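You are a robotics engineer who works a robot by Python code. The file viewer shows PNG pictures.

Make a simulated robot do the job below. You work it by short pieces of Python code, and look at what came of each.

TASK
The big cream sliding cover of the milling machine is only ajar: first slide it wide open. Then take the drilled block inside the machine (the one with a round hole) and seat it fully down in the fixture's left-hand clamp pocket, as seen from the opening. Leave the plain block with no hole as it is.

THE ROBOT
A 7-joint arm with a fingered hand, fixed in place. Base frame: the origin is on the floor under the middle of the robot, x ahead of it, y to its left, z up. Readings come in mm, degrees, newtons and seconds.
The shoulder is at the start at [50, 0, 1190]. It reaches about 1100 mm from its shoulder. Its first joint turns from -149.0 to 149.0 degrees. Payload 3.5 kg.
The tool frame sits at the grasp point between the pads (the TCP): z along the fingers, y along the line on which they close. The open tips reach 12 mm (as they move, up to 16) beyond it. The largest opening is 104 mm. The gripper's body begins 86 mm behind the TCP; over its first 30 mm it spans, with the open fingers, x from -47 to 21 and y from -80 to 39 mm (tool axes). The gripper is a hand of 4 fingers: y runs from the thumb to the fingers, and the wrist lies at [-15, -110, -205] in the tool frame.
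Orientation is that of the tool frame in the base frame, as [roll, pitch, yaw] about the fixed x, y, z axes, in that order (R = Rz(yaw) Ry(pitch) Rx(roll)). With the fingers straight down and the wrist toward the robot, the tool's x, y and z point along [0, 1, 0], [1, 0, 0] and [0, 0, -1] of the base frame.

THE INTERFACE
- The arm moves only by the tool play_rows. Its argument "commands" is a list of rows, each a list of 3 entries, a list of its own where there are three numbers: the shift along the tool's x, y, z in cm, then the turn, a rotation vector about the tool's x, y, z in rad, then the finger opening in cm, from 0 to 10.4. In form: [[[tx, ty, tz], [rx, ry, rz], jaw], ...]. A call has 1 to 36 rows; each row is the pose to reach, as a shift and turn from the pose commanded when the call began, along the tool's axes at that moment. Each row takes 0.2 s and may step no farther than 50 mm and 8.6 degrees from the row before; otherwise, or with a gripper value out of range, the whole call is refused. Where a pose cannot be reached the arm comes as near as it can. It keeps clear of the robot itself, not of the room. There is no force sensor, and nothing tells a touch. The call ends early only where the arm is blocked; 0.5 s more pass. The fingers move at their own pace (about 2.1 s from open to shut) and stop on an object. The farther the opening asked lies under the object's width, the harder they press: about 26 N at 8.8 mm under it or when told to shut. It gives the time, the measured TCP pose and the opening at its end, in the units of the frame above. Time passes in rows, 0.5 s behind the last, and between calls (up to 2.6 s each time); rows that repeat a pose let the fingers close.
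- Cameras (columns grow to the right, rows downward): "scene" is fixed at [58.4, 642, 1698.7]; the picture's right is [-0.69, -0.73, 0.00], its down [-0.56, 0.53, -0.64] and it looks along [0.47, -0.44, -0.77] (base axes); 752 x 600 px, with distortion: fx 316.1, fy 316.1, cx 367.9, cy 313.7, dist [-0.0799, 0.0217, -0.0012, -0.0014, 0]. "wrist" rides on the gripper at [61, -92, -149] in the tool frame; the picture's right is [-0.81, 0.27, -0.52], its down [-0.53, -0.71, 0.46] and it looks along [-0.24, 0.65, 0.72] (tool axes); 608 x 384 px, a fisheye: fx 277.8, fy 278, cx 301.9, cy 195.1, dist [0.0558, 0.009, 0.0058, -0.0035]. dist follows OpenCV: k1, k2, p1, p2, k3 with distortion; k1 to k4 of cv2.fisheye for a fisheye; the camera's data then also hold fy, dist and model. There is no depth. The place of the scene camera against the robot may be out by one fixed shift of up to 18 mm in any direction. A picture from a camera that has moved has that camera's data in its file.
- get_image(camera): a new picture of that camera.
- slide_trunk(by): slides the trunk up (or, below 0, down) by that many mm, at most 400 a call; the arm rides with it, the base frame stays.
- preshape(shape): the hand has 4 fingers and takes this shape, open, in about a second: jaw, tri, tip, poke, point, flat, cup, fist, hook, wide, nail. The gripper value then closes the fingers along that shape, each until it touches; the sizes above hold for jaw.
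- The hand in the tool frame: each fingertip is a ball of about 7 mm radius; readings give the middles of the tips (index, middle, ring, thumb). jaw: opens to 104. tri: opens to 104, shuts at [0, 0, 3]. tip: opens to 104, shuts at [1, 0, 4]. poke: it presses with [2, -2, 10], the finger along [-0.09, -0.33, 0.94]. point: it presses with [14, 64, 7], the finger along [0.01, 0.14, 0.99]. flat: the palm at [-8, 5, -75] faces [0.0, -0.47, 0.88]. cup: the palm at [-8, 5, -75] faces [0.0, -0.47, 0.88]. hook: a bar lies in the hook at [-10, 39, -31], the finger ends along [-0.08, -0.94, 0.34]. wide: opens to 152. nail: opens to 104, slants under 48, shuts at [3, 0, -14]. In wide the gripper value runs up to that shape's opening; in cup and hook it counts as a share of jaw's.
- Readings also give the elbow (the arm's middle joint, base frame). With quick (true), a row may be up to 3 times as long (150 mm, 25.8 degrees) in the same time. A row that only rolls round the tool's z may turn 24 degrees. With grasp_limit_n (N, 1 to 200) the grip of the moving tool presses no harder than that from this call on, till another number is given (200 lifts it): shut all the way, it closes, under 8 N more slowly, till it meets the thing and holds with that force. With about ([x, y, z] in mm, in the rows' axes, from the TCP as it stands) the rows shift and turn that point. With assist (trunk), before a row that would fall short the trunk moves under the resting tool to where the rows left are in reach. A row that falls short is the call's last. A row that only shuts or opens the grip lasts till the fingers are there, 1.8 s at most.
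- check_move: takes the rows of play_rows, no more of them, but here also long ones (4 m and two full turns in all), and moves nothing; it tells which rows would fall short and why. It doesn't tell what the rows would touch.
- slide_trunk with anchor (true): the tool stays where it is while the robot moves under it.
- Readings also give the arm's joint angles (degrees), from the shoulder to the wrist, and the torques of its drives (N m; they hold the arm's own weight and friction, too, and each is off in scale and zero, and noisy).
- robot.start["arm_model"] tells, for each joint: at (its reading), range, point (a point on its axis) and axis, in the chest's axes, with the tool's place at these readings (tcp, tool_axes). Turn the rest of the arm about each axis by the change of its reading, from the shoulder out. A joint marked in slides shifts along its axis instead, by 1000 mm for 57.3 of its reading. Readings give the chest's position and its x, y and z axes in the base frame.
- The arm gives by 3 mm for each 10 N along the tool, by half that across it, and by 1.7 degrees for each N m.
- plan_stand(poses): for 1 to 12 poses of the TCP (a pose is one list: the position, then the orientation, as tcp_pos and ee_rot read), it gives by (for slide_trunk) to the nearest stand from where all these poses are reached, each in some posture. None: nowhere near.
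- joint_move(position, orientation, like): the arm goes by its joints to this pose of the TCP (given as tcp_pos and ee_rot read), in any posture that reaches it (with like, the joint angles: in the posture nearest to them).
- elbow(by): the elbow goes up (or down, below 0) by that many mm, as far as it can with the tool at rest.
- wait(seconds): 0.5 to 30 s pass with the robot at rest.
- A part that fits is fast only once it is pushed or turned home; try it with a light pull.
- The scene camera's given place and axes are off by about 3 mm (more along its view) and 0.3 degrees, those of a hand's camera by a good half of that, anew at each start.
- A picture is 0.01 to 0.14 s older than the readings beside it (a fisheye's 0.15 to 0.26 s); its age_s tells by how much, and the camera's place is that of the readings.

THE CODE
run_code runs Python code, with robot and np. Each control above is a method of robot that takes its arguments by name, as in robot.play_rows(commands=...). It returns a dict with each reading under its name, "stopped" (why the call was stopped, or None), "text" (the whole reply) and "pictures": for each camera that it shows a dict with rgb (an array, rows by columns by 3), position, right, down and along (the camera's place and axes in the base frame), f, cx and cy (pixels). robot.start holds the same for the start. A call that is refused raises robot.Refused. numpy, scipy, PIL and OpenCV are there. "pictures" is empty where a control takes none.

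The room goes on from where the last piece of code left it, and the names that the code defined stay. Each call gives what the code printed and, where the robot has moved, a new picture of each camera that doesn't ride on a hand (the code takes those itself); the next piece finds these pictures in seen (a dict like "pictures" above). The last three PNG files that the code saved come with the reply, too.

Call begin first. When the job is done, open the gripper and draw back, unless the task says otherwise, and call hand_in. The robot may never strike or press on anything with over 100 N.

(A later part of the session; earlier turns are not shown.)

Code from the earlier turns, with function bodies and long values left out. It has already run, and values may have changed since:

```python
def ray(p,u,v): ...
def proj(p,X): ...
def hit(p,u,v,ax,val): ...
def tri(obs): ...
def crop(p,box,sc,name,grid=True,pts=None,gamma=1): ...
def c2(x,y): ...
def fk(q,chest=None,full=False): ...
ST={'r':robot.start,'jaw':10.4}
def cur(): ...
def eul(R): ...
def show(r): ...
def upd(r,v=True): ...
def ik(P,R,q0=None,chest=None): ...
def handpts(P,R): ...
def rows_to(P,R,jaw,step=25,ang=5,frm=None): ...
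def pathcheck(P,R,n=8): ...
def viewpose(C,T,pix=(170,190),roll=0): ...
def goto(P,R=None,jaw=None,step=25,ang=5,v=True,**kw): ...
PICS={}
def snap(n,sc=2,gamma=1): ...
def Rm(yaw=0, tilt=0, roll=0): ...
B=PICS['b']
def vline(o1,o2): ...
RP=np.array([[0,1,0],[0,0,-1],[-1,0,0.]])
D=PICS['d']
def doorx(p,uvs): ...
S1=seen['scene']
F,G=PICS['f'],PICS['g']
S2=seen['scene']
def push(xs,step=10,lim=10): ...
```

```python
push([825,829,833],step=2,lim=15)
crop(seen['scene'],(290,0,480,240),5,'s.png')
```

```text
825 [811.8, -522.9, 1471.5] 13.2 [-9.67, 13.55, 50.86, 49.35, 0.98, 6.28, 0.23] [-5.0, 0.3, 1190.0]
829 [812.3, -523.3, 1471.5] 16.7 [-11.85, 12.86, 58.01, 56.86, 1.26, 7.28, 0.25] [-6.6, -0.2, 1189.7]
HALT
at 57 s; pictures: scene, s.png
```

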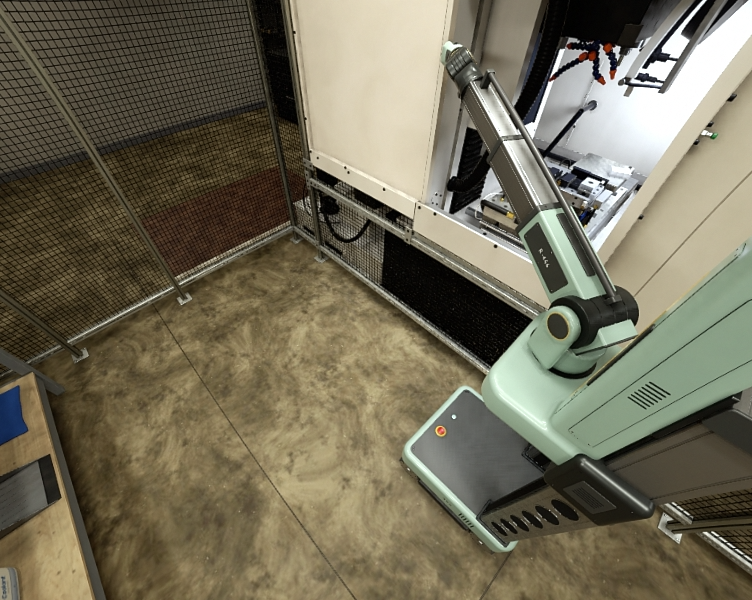

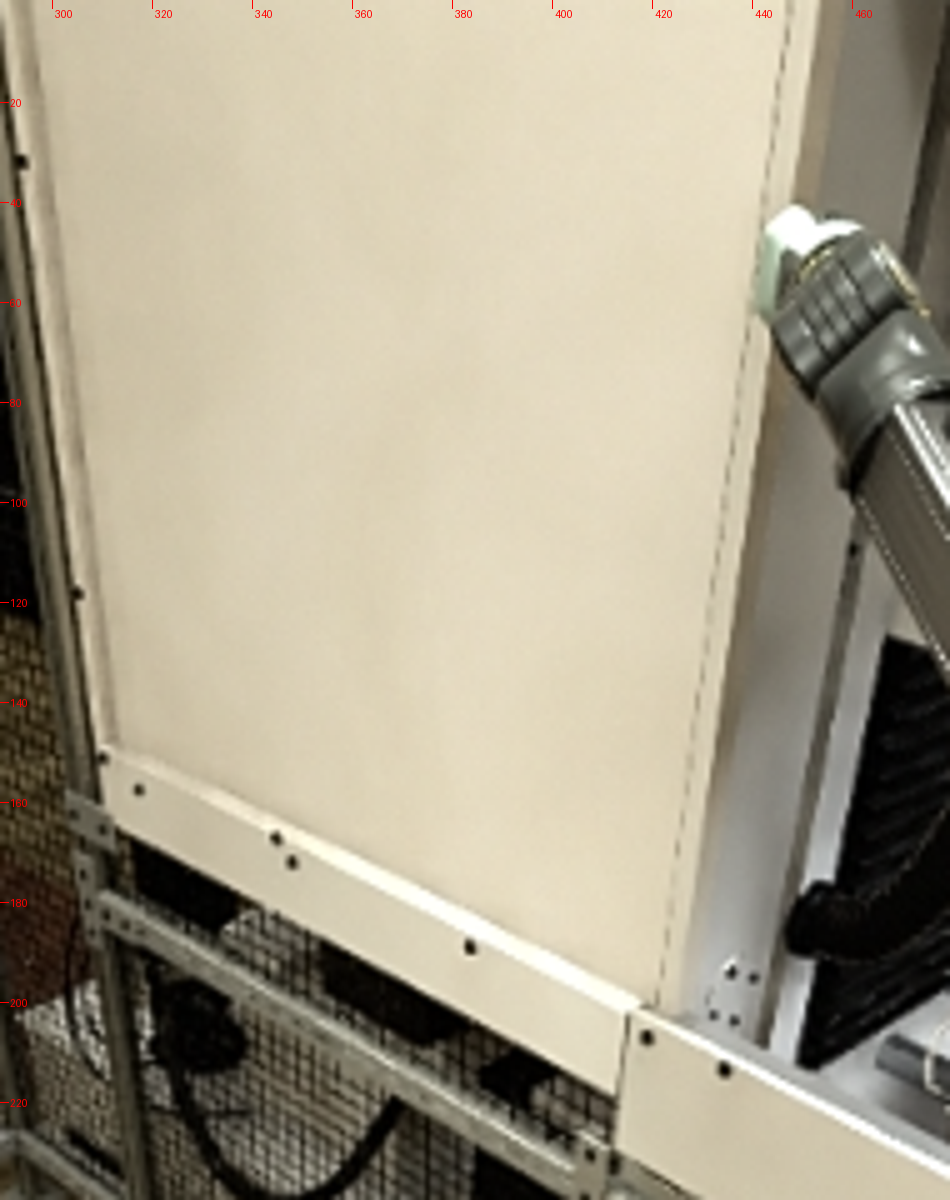

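```python
goto([790,-522,1470],RP,jaw=0,step=10,v=False)
goto([450,-500,1470],RP,jaw=0,step=30)
robot.wait(seconds=0.5)
snap('j');
crop(seen['scene'],(420,0,720,300),4,'s.png')
```

```text
t 62.7 tcp [450.7, -500.6, 1468.8] rot [115.3, 89.9, 25.3] w 0.1 stop None
  q [45.2, 125.4, 3.1, 3.1, -13.3, -36.1, -79.2] tq [0.69, 10.49, 24.38, 18.41, -0.13, 1.64, 0.07] chest [-1.8, -0.7, 1190.1]
at 63 s; pictures: scene, w_j.png, s.png
```

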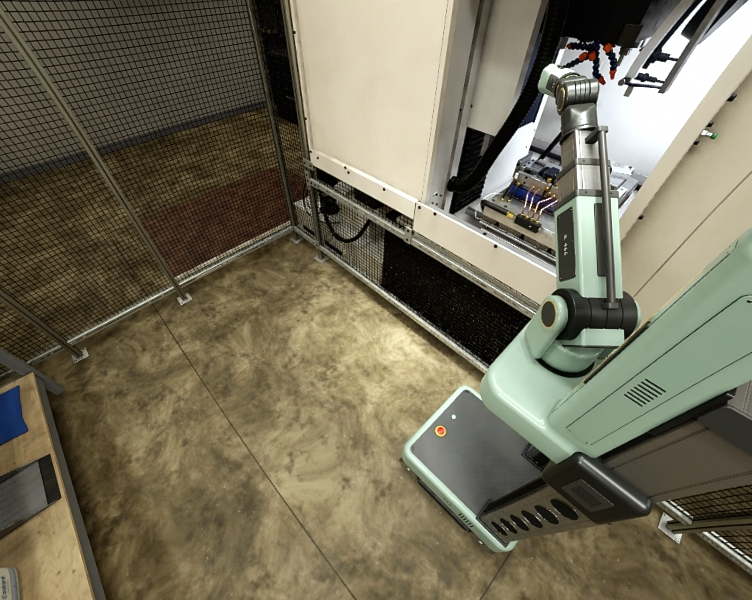

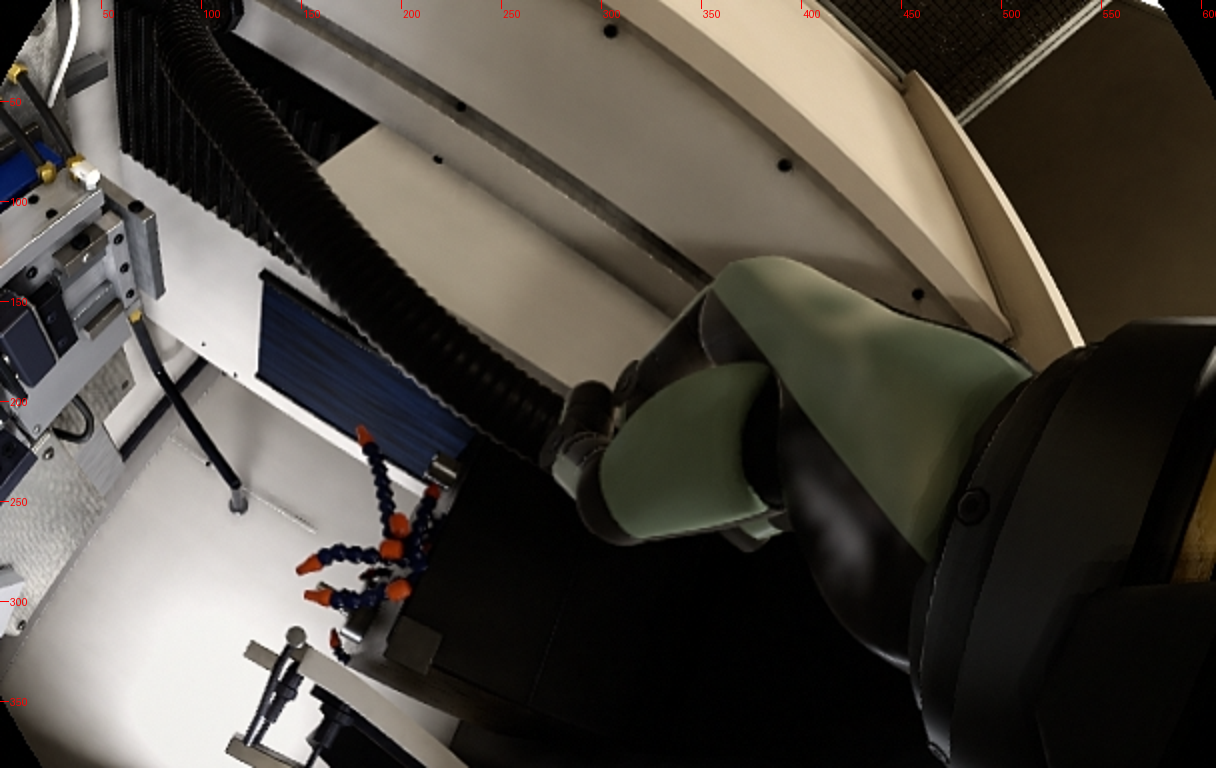

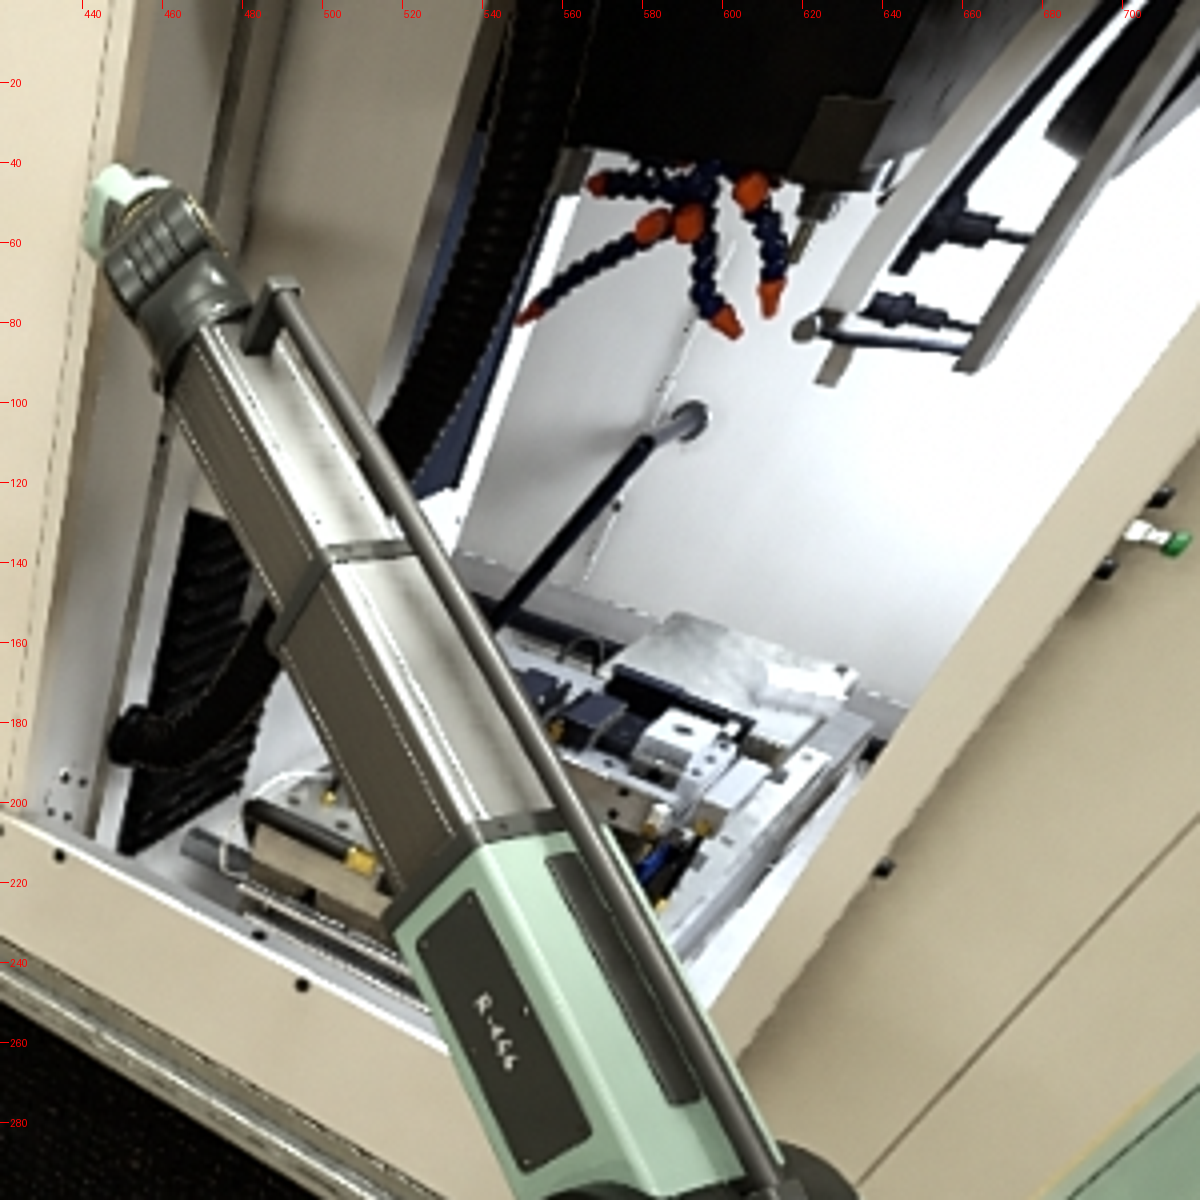

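```python
E,Jp=PICS['e'],PICS['j'];S3=seen['scene']
def T(n,*o):
    X,e=tri(o);print(n,X,e);return X
T('noz1',(D,210,166),(E,195,184),(Jp,179,212),(S3,548,80))
T('noz2',(D,183,227),(E,166,250),(Jp,148,286),(S3,604,83))
T('noz3',(D,187,236),(E,170,260),(Jp,152,297),(S3,612,78))
T('tc knob',(D,188,244),(Jp,147.5,318),(B,324,65),(S3,620,82))
T('tc low',(D,153,297),(E,135,326),(Jp,115,373),(B,364,100),(S3,661,91))
T('tc tab',(D,165,249),(Jp,124,324),(B,327,85),(S3,626,95))
T('head plate',(D,239,255),(E,224,282),(Jp,206,323),(S3,628,35))
T('hole',(D,32,157),(B,266,201),(S3,590,181.5))
T('left fit',(D,124,26),(E,95,44),(Jp,42,87))
T('left screw',(D,115,55),(E,86,73),(Jp,38,121))
T('brass1',(D,61,82),(E,26,108))
T('brass2',(D,79,70),(E,45,95))
T('hose',(Jp,220,190),(S3,525,100))
```

```text
noz1 [  722.5 -1119.7  1331.8] [1.  2.5 4.3 7.1]
noz2 [  491.7 -1118.4  1367.2] [2.2 2.6 3.8 6.5]
noz3 [  470.2 -1108.7  1390.2] [3.  2.7 3.7 7.3]
tc knob [ 410.9 -999.3 1404. ] [2.7 1.5 3.6 5.6]
tc low [  275.8 -1045.1  1394.8] [0.9 3.3 3.4 4.1 4.3]
tc tab [  375.7 -1017.4  1365.7] [4.4 1.3 3.4 7.9]
head plate [  465.5 -1030.7  1529.6] [3.6 0.8 2.7 5.1]
hole [ 303.  -784.3 1123.9] [1.9 5.  6.5]
left fit [ 557.1 -688.5 1085.2] [0.7 2.2 1.8]
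left screw [ 531.7 -735.6 1093.4] [1.1 0.4 0.9]
brass1 [ 404.  -719.8 1097.1] [0.9 0.9]
brass2 [ 431.7 -705.7 1109.9] [1.3 1.3]
hose [ 571.3 -633.9 1386. ] [26.5 26.5]
at 63 s; pictures: none, as the robot has not moved
```

```python
from scipy.interpolate import splprep,splev
def curve(pts,n=300):
    t,_=splprep(np.array(pts,float).T,s=0,k=2);return np.array(splev(np.linspace(0,1,n),t)).T
cF=curve([(15,60),(22,110),(55,180),(110,255),(180,315),(270,347),(350,352),(420,335)])
for uv in [(95,20),(120,70),(160,120),(210,175),(265,215)]:
    best=min(((tri([(Jp,*uv),(F,*q)])) for q in cF),key=lambda t:t[1].sum());print(uv,best)
R=Rm(0,0);P=np.array([400,-600,1290.])
pathcheck(P,R,6)
print(robot.check_move(commands=rows_to(P,R,0))['text'])
```

```text
(95, 20) (array([ 796.6, -739.8,  951.4]), array([8., 8.]))
(120, 70) (array([ 707.6, -727.7, 1112.7]), array([0.4, 0.4]))
(160, 120) (array([ 654.5, -719.6, 1251.2]), array([0.2, 0.2]))
(210, 175) (array([ 620. , -724.1, 1374.5]), array([0.5, 0.5]))
(265, 215) (array([ 610.7, -723.7, 1484.3]), array([0.4, 0.4]))
[ 42.9 123.3   3.5   3.5 -32.4 -42.2 -47.4] 0.0 14.7 ymin -545
[ 42.4 122.    4.3   4.3 -40.6 -52.  -24.9] 0.0 16.0 ymin -579
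[ 43.6 120.9   5.2   5.2 -41.2 -62.2  -8.1] 0.0 17.1 ymin -610
[ 46.5 120.    6.1   6.1 -37.  -71.5   5.8] 0.0 18.0 ymin -636
[ 50.6 118.8   6.9   6.9 -29.6 -79.4  18.4] 0.0 19.2 ymin -662
[ 55.5 117.2   7.6   7.6 -20.  -85.6  30.4] 0.0 20.8 ymin -690
every row is in reach
fingertips at the last pose, as now bent (base frame): [[406.0, -595.0, 1350.0], [390.0, -593.0, 1349.0], [375.0, -590.0, 1355.0], [420.0, -618.0, 1312.0]]
at 63 s; pictures: scene
```

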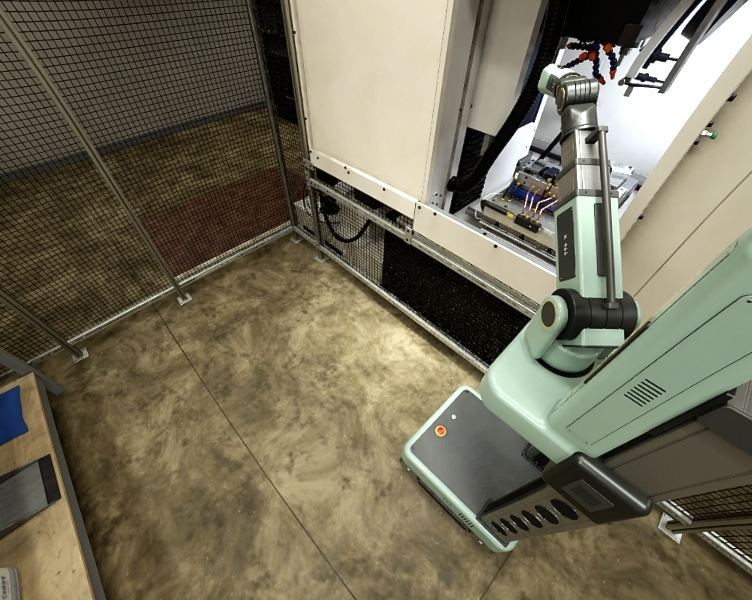

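```python
goto(P,R,jaw=0)
r=upd(robot.preshape(shape='jaw'));ST['jaw']=10.4
goto([330,-700,1230],R)
robot.wait(seconds=0.5)
snap('k');
```

```text
t 68.6 tcp [400.2, -600.9, 1290.0] rot [-179.9, -0.1, 0.1] w 0.1 stop None
  q [55.6, 117.2, 7.7, 7.7, -19.8, -85.6, 30.1] tq [0.74, 14.32, 19.5, 14.51, -0.31, 0.84, 0.07] chest [-1.8, -1.1, 1190.1]
t 69.5 tcp [400.2, -600.9, 1289.8] rot [-179.8, -0.1, 0.1] w 93.4 stop None
  q [55.6, 117.2, 7.7, 7.7, -19.8, -85.6, 30.1] tq [0.3, 14.95, 19.25, 14.69, -0.49, 1.02, 0.08] chest [-1.8, -1.1, 1190.1]
t 71.5 tcp [332.1, -697.3, 1227.8] rot [-179.8, -0.2, 0.2] w 101.7 stop None
  q [65.6, 110.7, 8.3, 8.3, -14.6, -76.8, 23.3] tq [0.56, 15.75, 15.05, 11.65, -0.41, 1.13, 0.05] chest [-1.8, -1.2, 1190.1]
at 72 s; pictures: scene, w_k.png
```

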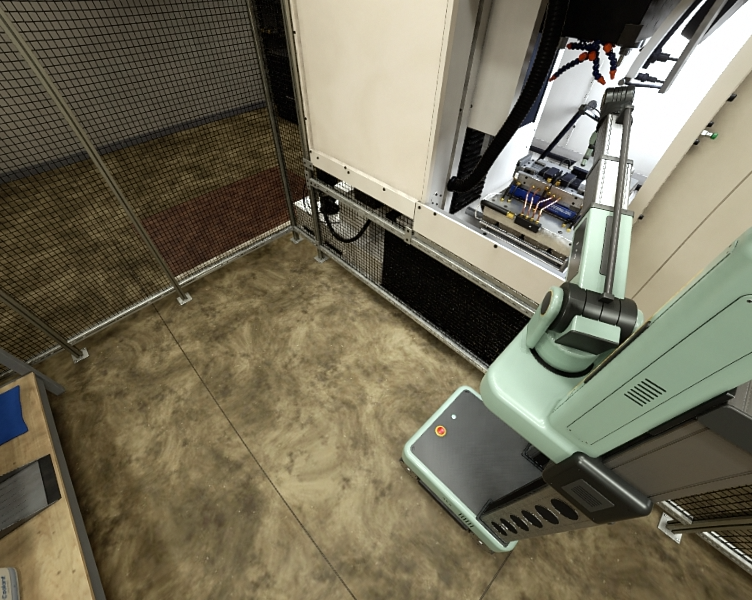

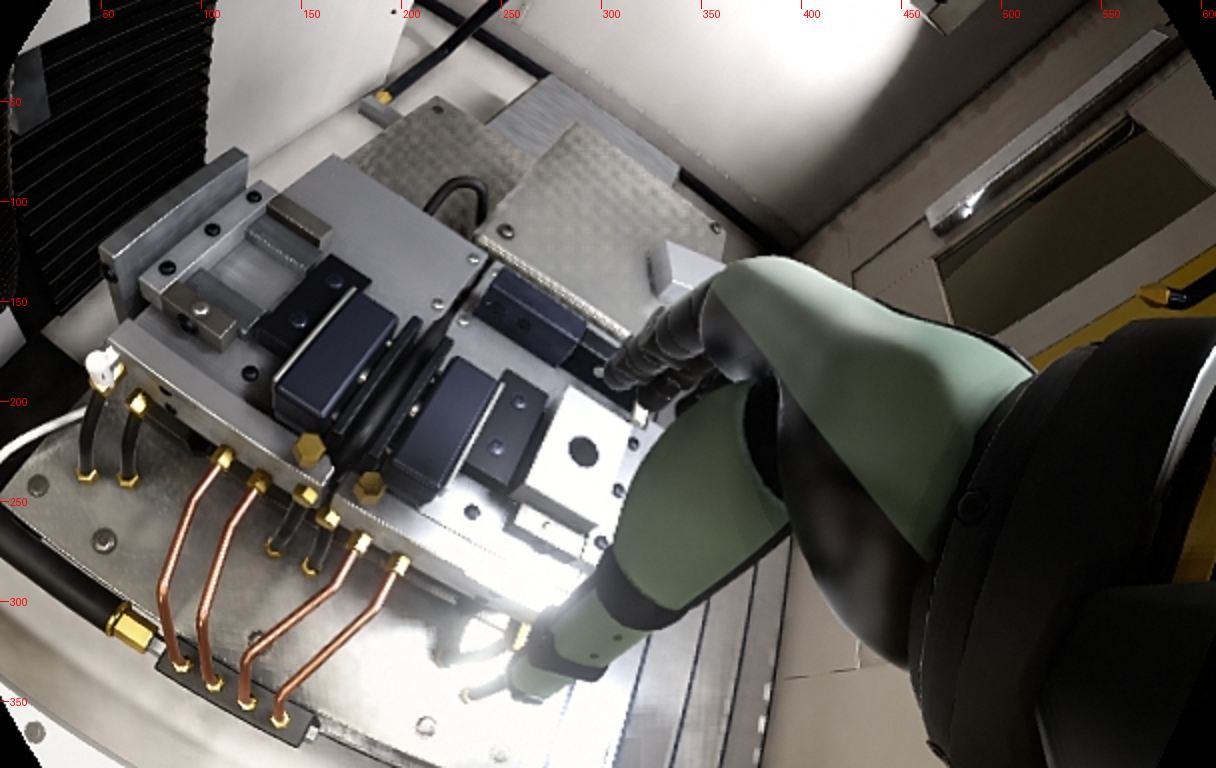

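```python
K=PICS['k']
goto([270,-730,1200],R);robot.wait(seconds=0.5);L=snap('l')
crop(K,(50,60,210,200),7,'c.png')
crop(K,(220,160,340,300),7,'d.png',gamma=1.6)
```

```text
t 73.2 tcp [270.8, -731.3, 1198.3] rot [-179.9, -0.3, 0.2] w 101.7 stop None
  q [71.7, 108.3, 8.2, 8.2, -11.2, -73.0, 18.1] tq [0.62, 16.01, 12.94, 9.7, -0.37, 1.16, 0.02] chest [-1.0, -0.7, 1189.9]
at 74 s; pictures: scene, w_l.png, c.png, d.png
```

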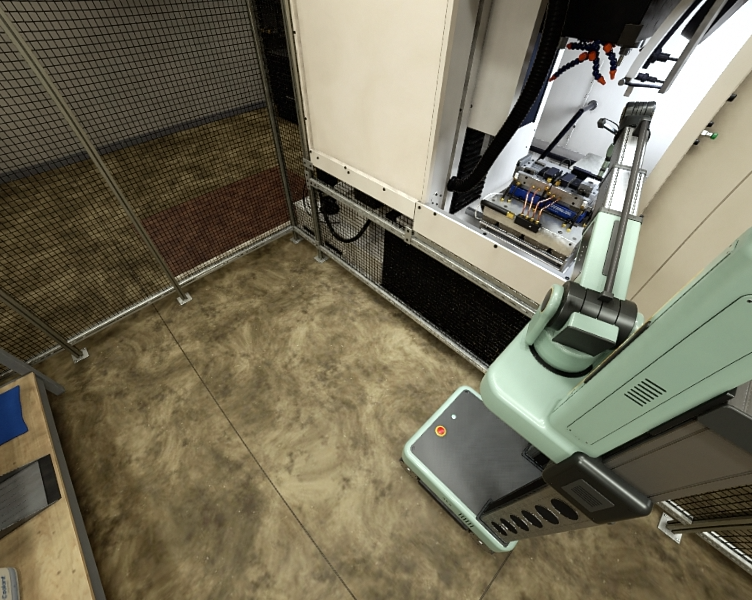

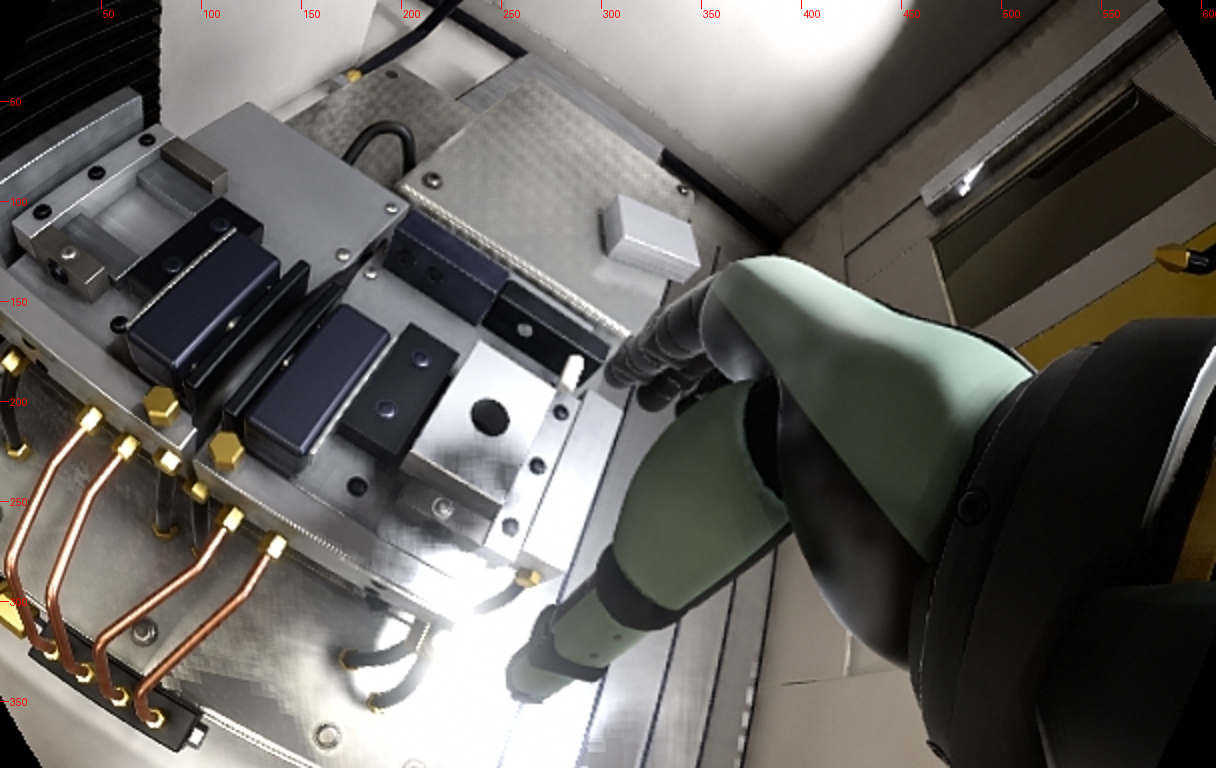

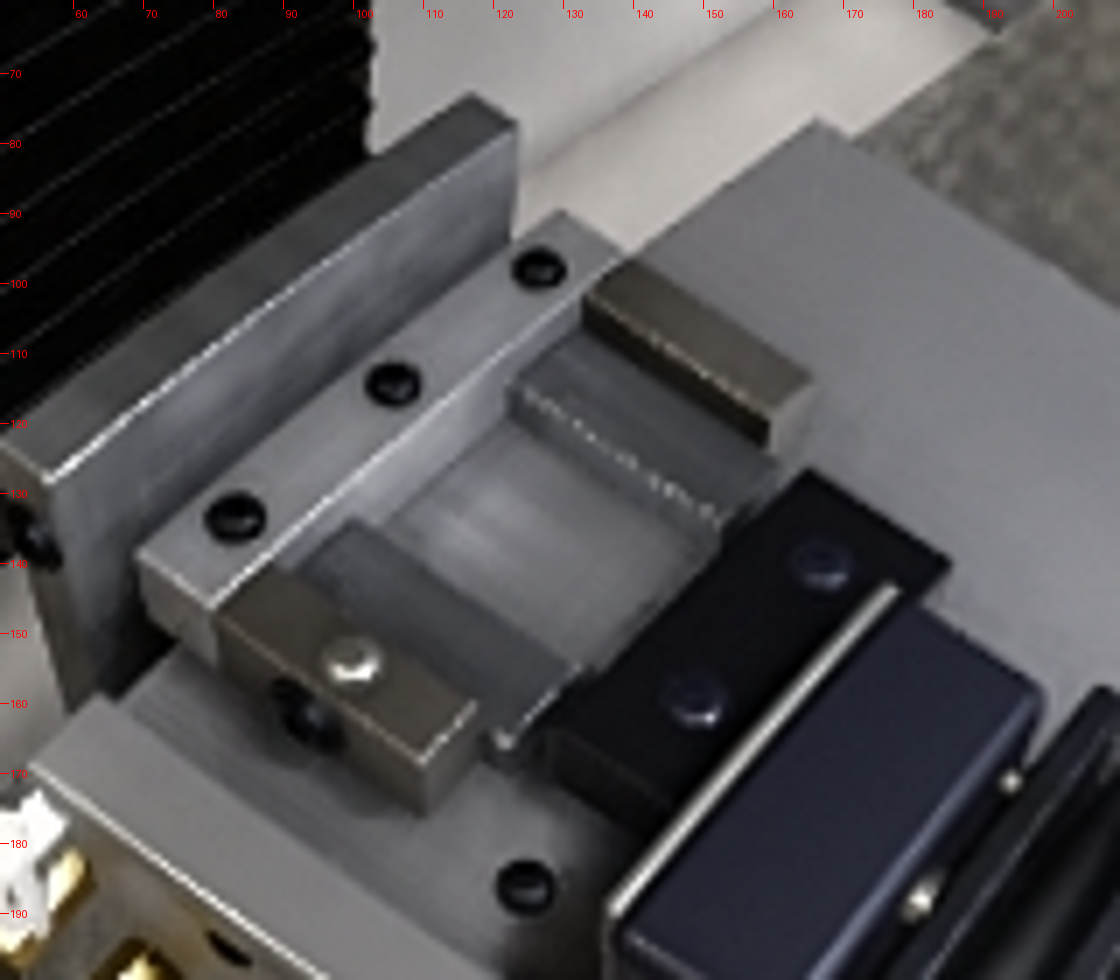

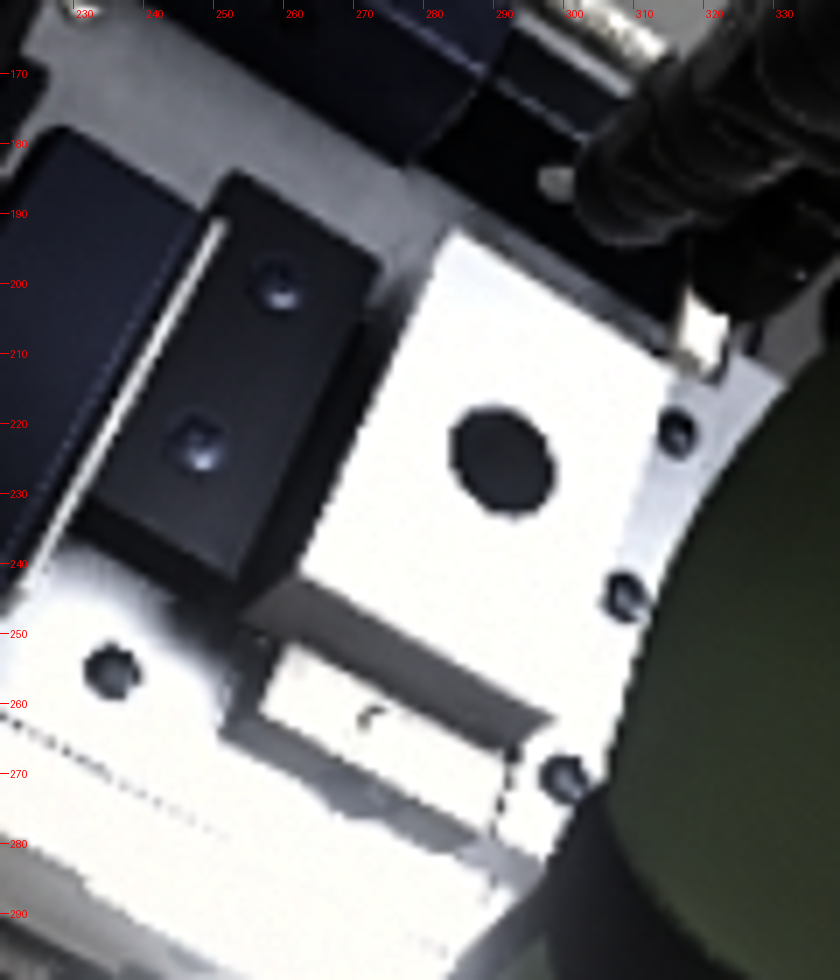

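```python
def look(n,P,R=None,sc=2):
    goto(P,R);upd(robot.wait(seconds=0.6),False);return snap(n,sc)
M=look('m',[280,-830,1190],R)
N=look('n',[400,-850,1170],R)
O=look('o',[470,-770,1170],R)
```

```text
t 76.0 tcp [279.4, -832.3, 1191.2] rot [-179.9, -0.2, 0.2] w 101.7 stop None
  q [73.4, 105.4, 10.9, 10.9, -10.4, -69.9, 16.9] tq [0.4, 19.12, 10.94, 8.27, -0.26, 0.97, 0.05] chest [-1.1, -0.8, 1189.9]
t 78.2 tcp [400.2, -852.0, 1169.0] rot [-179.9, -0.1, 0.1] w 101.7 stop None
  q [65.6, 102.9, 12.4, 12.4, -15.3, -69.2, 25.4] tq [0.1, 19.7, 9.07, 7.34, -0.3, 1.08, 0.09] chest [-0.9, -0.9, 1189.9]
t 80.4 tcp [473.1, -770.2, 1169.9] rot [-179.8, -0.2, 0.1] w 101.7 stop None
  q [58.2, 103.5, 11.3, 11.3, -19.4, -71.8, 32.5] tq [0.09, 19.56, 9.51, 7.06, -0.37, 0.82, 0.08] chest [-0.8, -0.8, 1189.9]
at 81 s; pictures: scene, w_m.png, w_n.png, w_o.png
```

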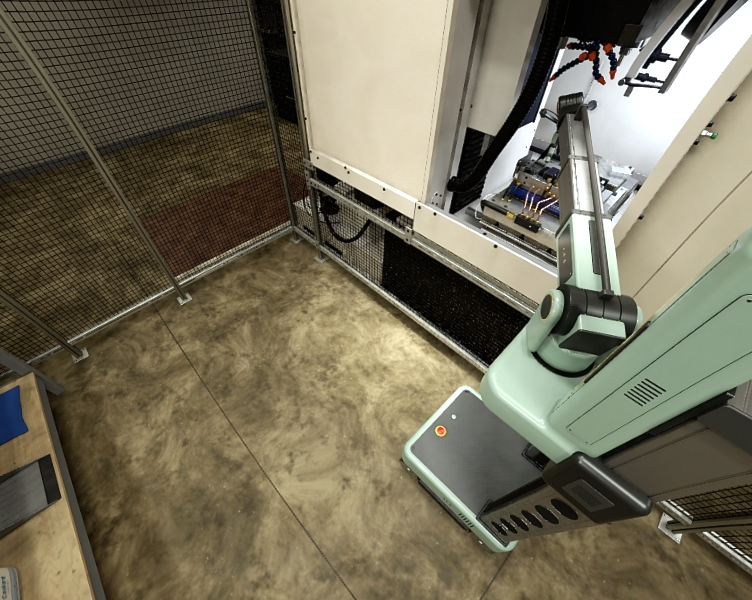

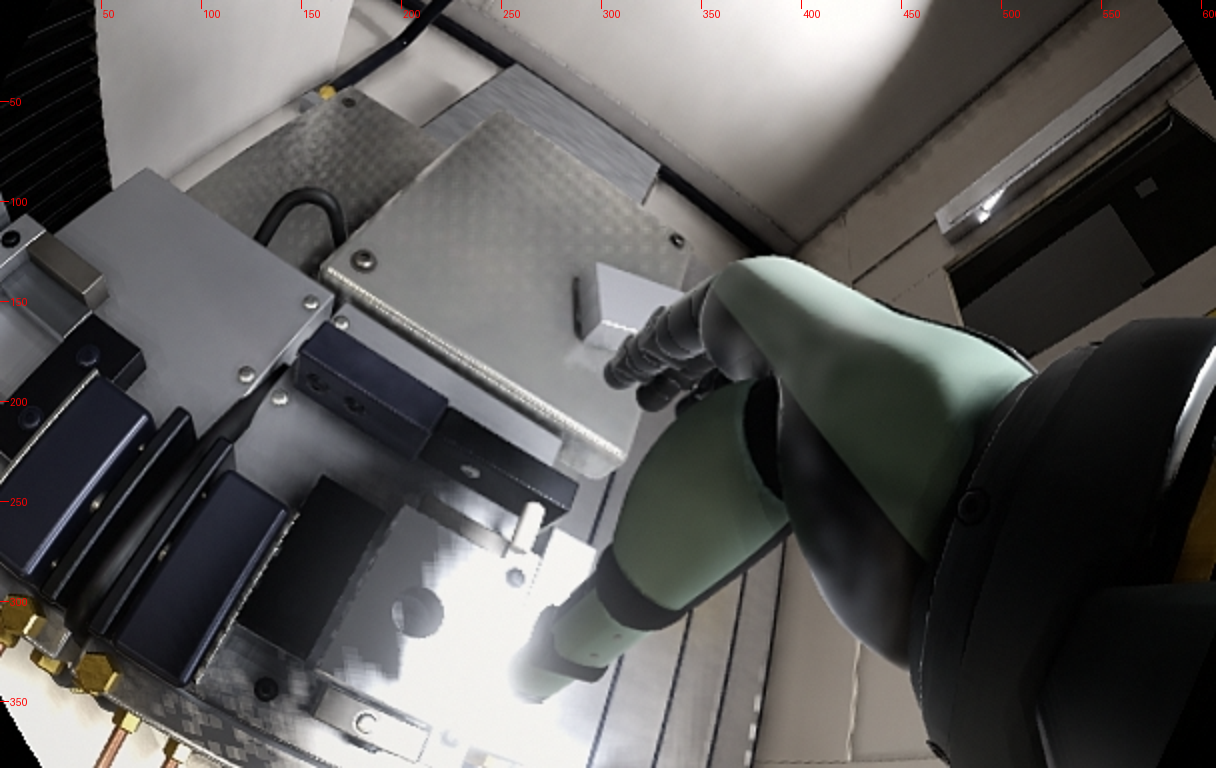

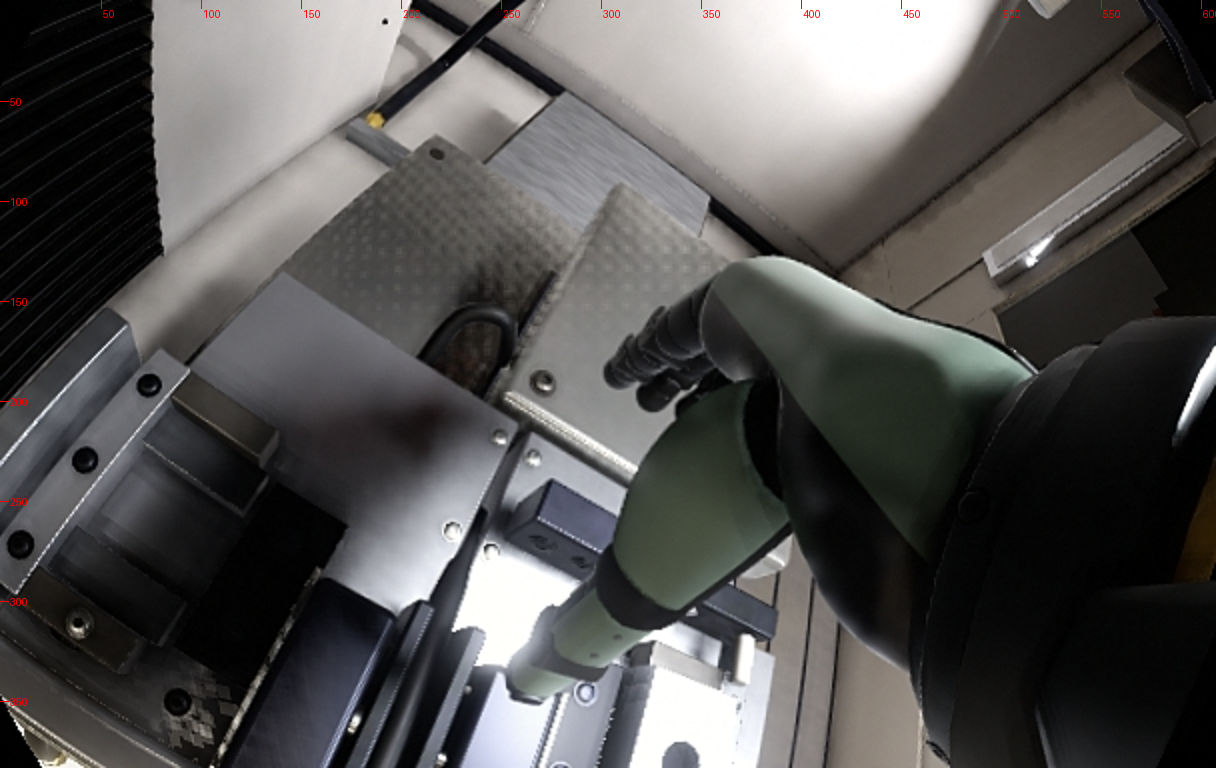

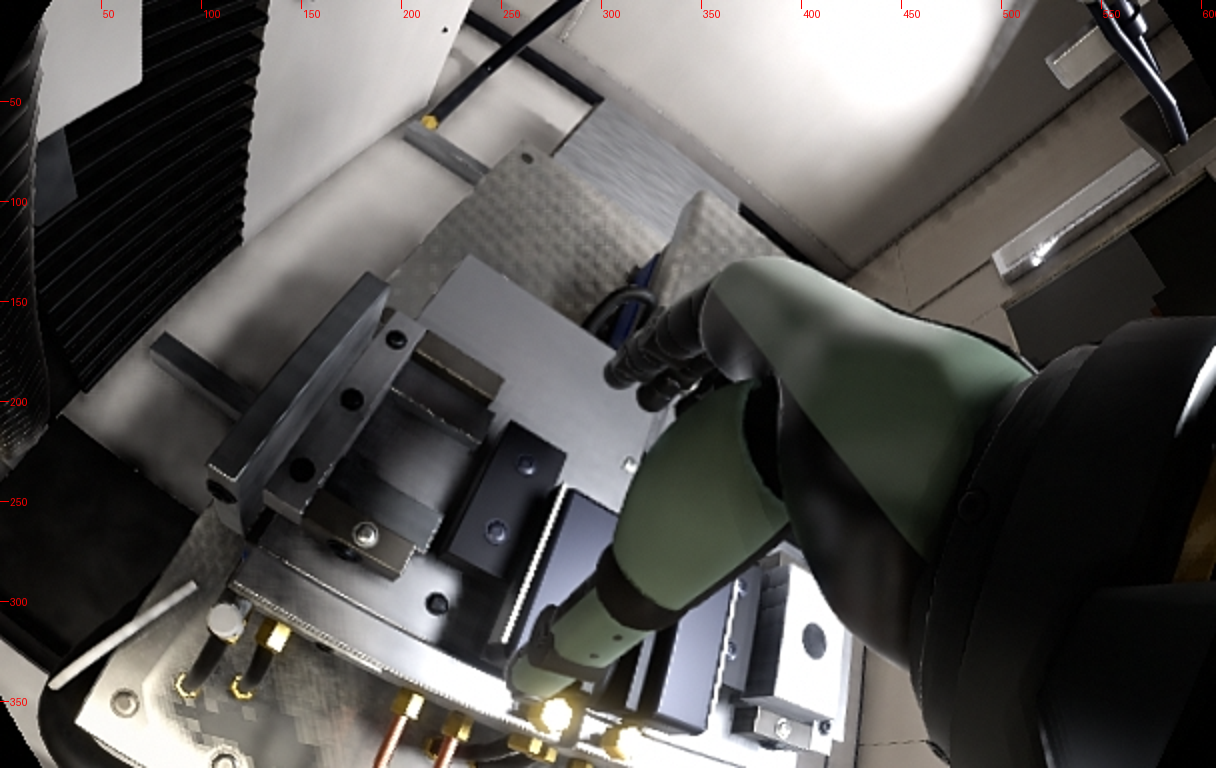

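```python
T('s1',(K,126.2,97.7),(L,73.3,69.5),(N,74,191.7),(O,197.7,169.3))
T('s2',(K,105.4,114),(L,47.8,86.3),(N,42,229.3),(O,175.3,199.3))
T('s3',(K,82.8,133.2),(L,21,105.3),(N,9.5,271.7),(O,150.7,234.3))
T('pl',(K,124.3,186),(L,59.3,162),(N,88.5,351),(O,218,301.5))
T('hole',(K,291,225),(L,243.7,208),(M,208.5,305.7),(O,406.5,320))
crop(L,(170,150,310,290),8,'c.png',gamma=1.5)
crop(O,(120,140,290,300),7,'d.png',gamma=0.7)
crop(N,(0,160,180,350),6,'e.png',gamma=0.55)
```

```text
s1 [ 565.7 -826.3 1100.7] [1.1 1.  0.1 0.4]
s2 [ 565.7 -788.1 1100.6] [1.2 0.9 0.1 0.4]
s3 [ 565.5 -750.2 1101. ] [1.3 1.2 0.3 0.3]
pl [ 491.3 -734.8 1083.6] [1.2 0.8 0.1 0.4]
hole [ 306.2 -788.2 1117.9] [0.9 0.3 0.8 0.6]
at 81 s; pictures: c.png, d.png, e.png
```

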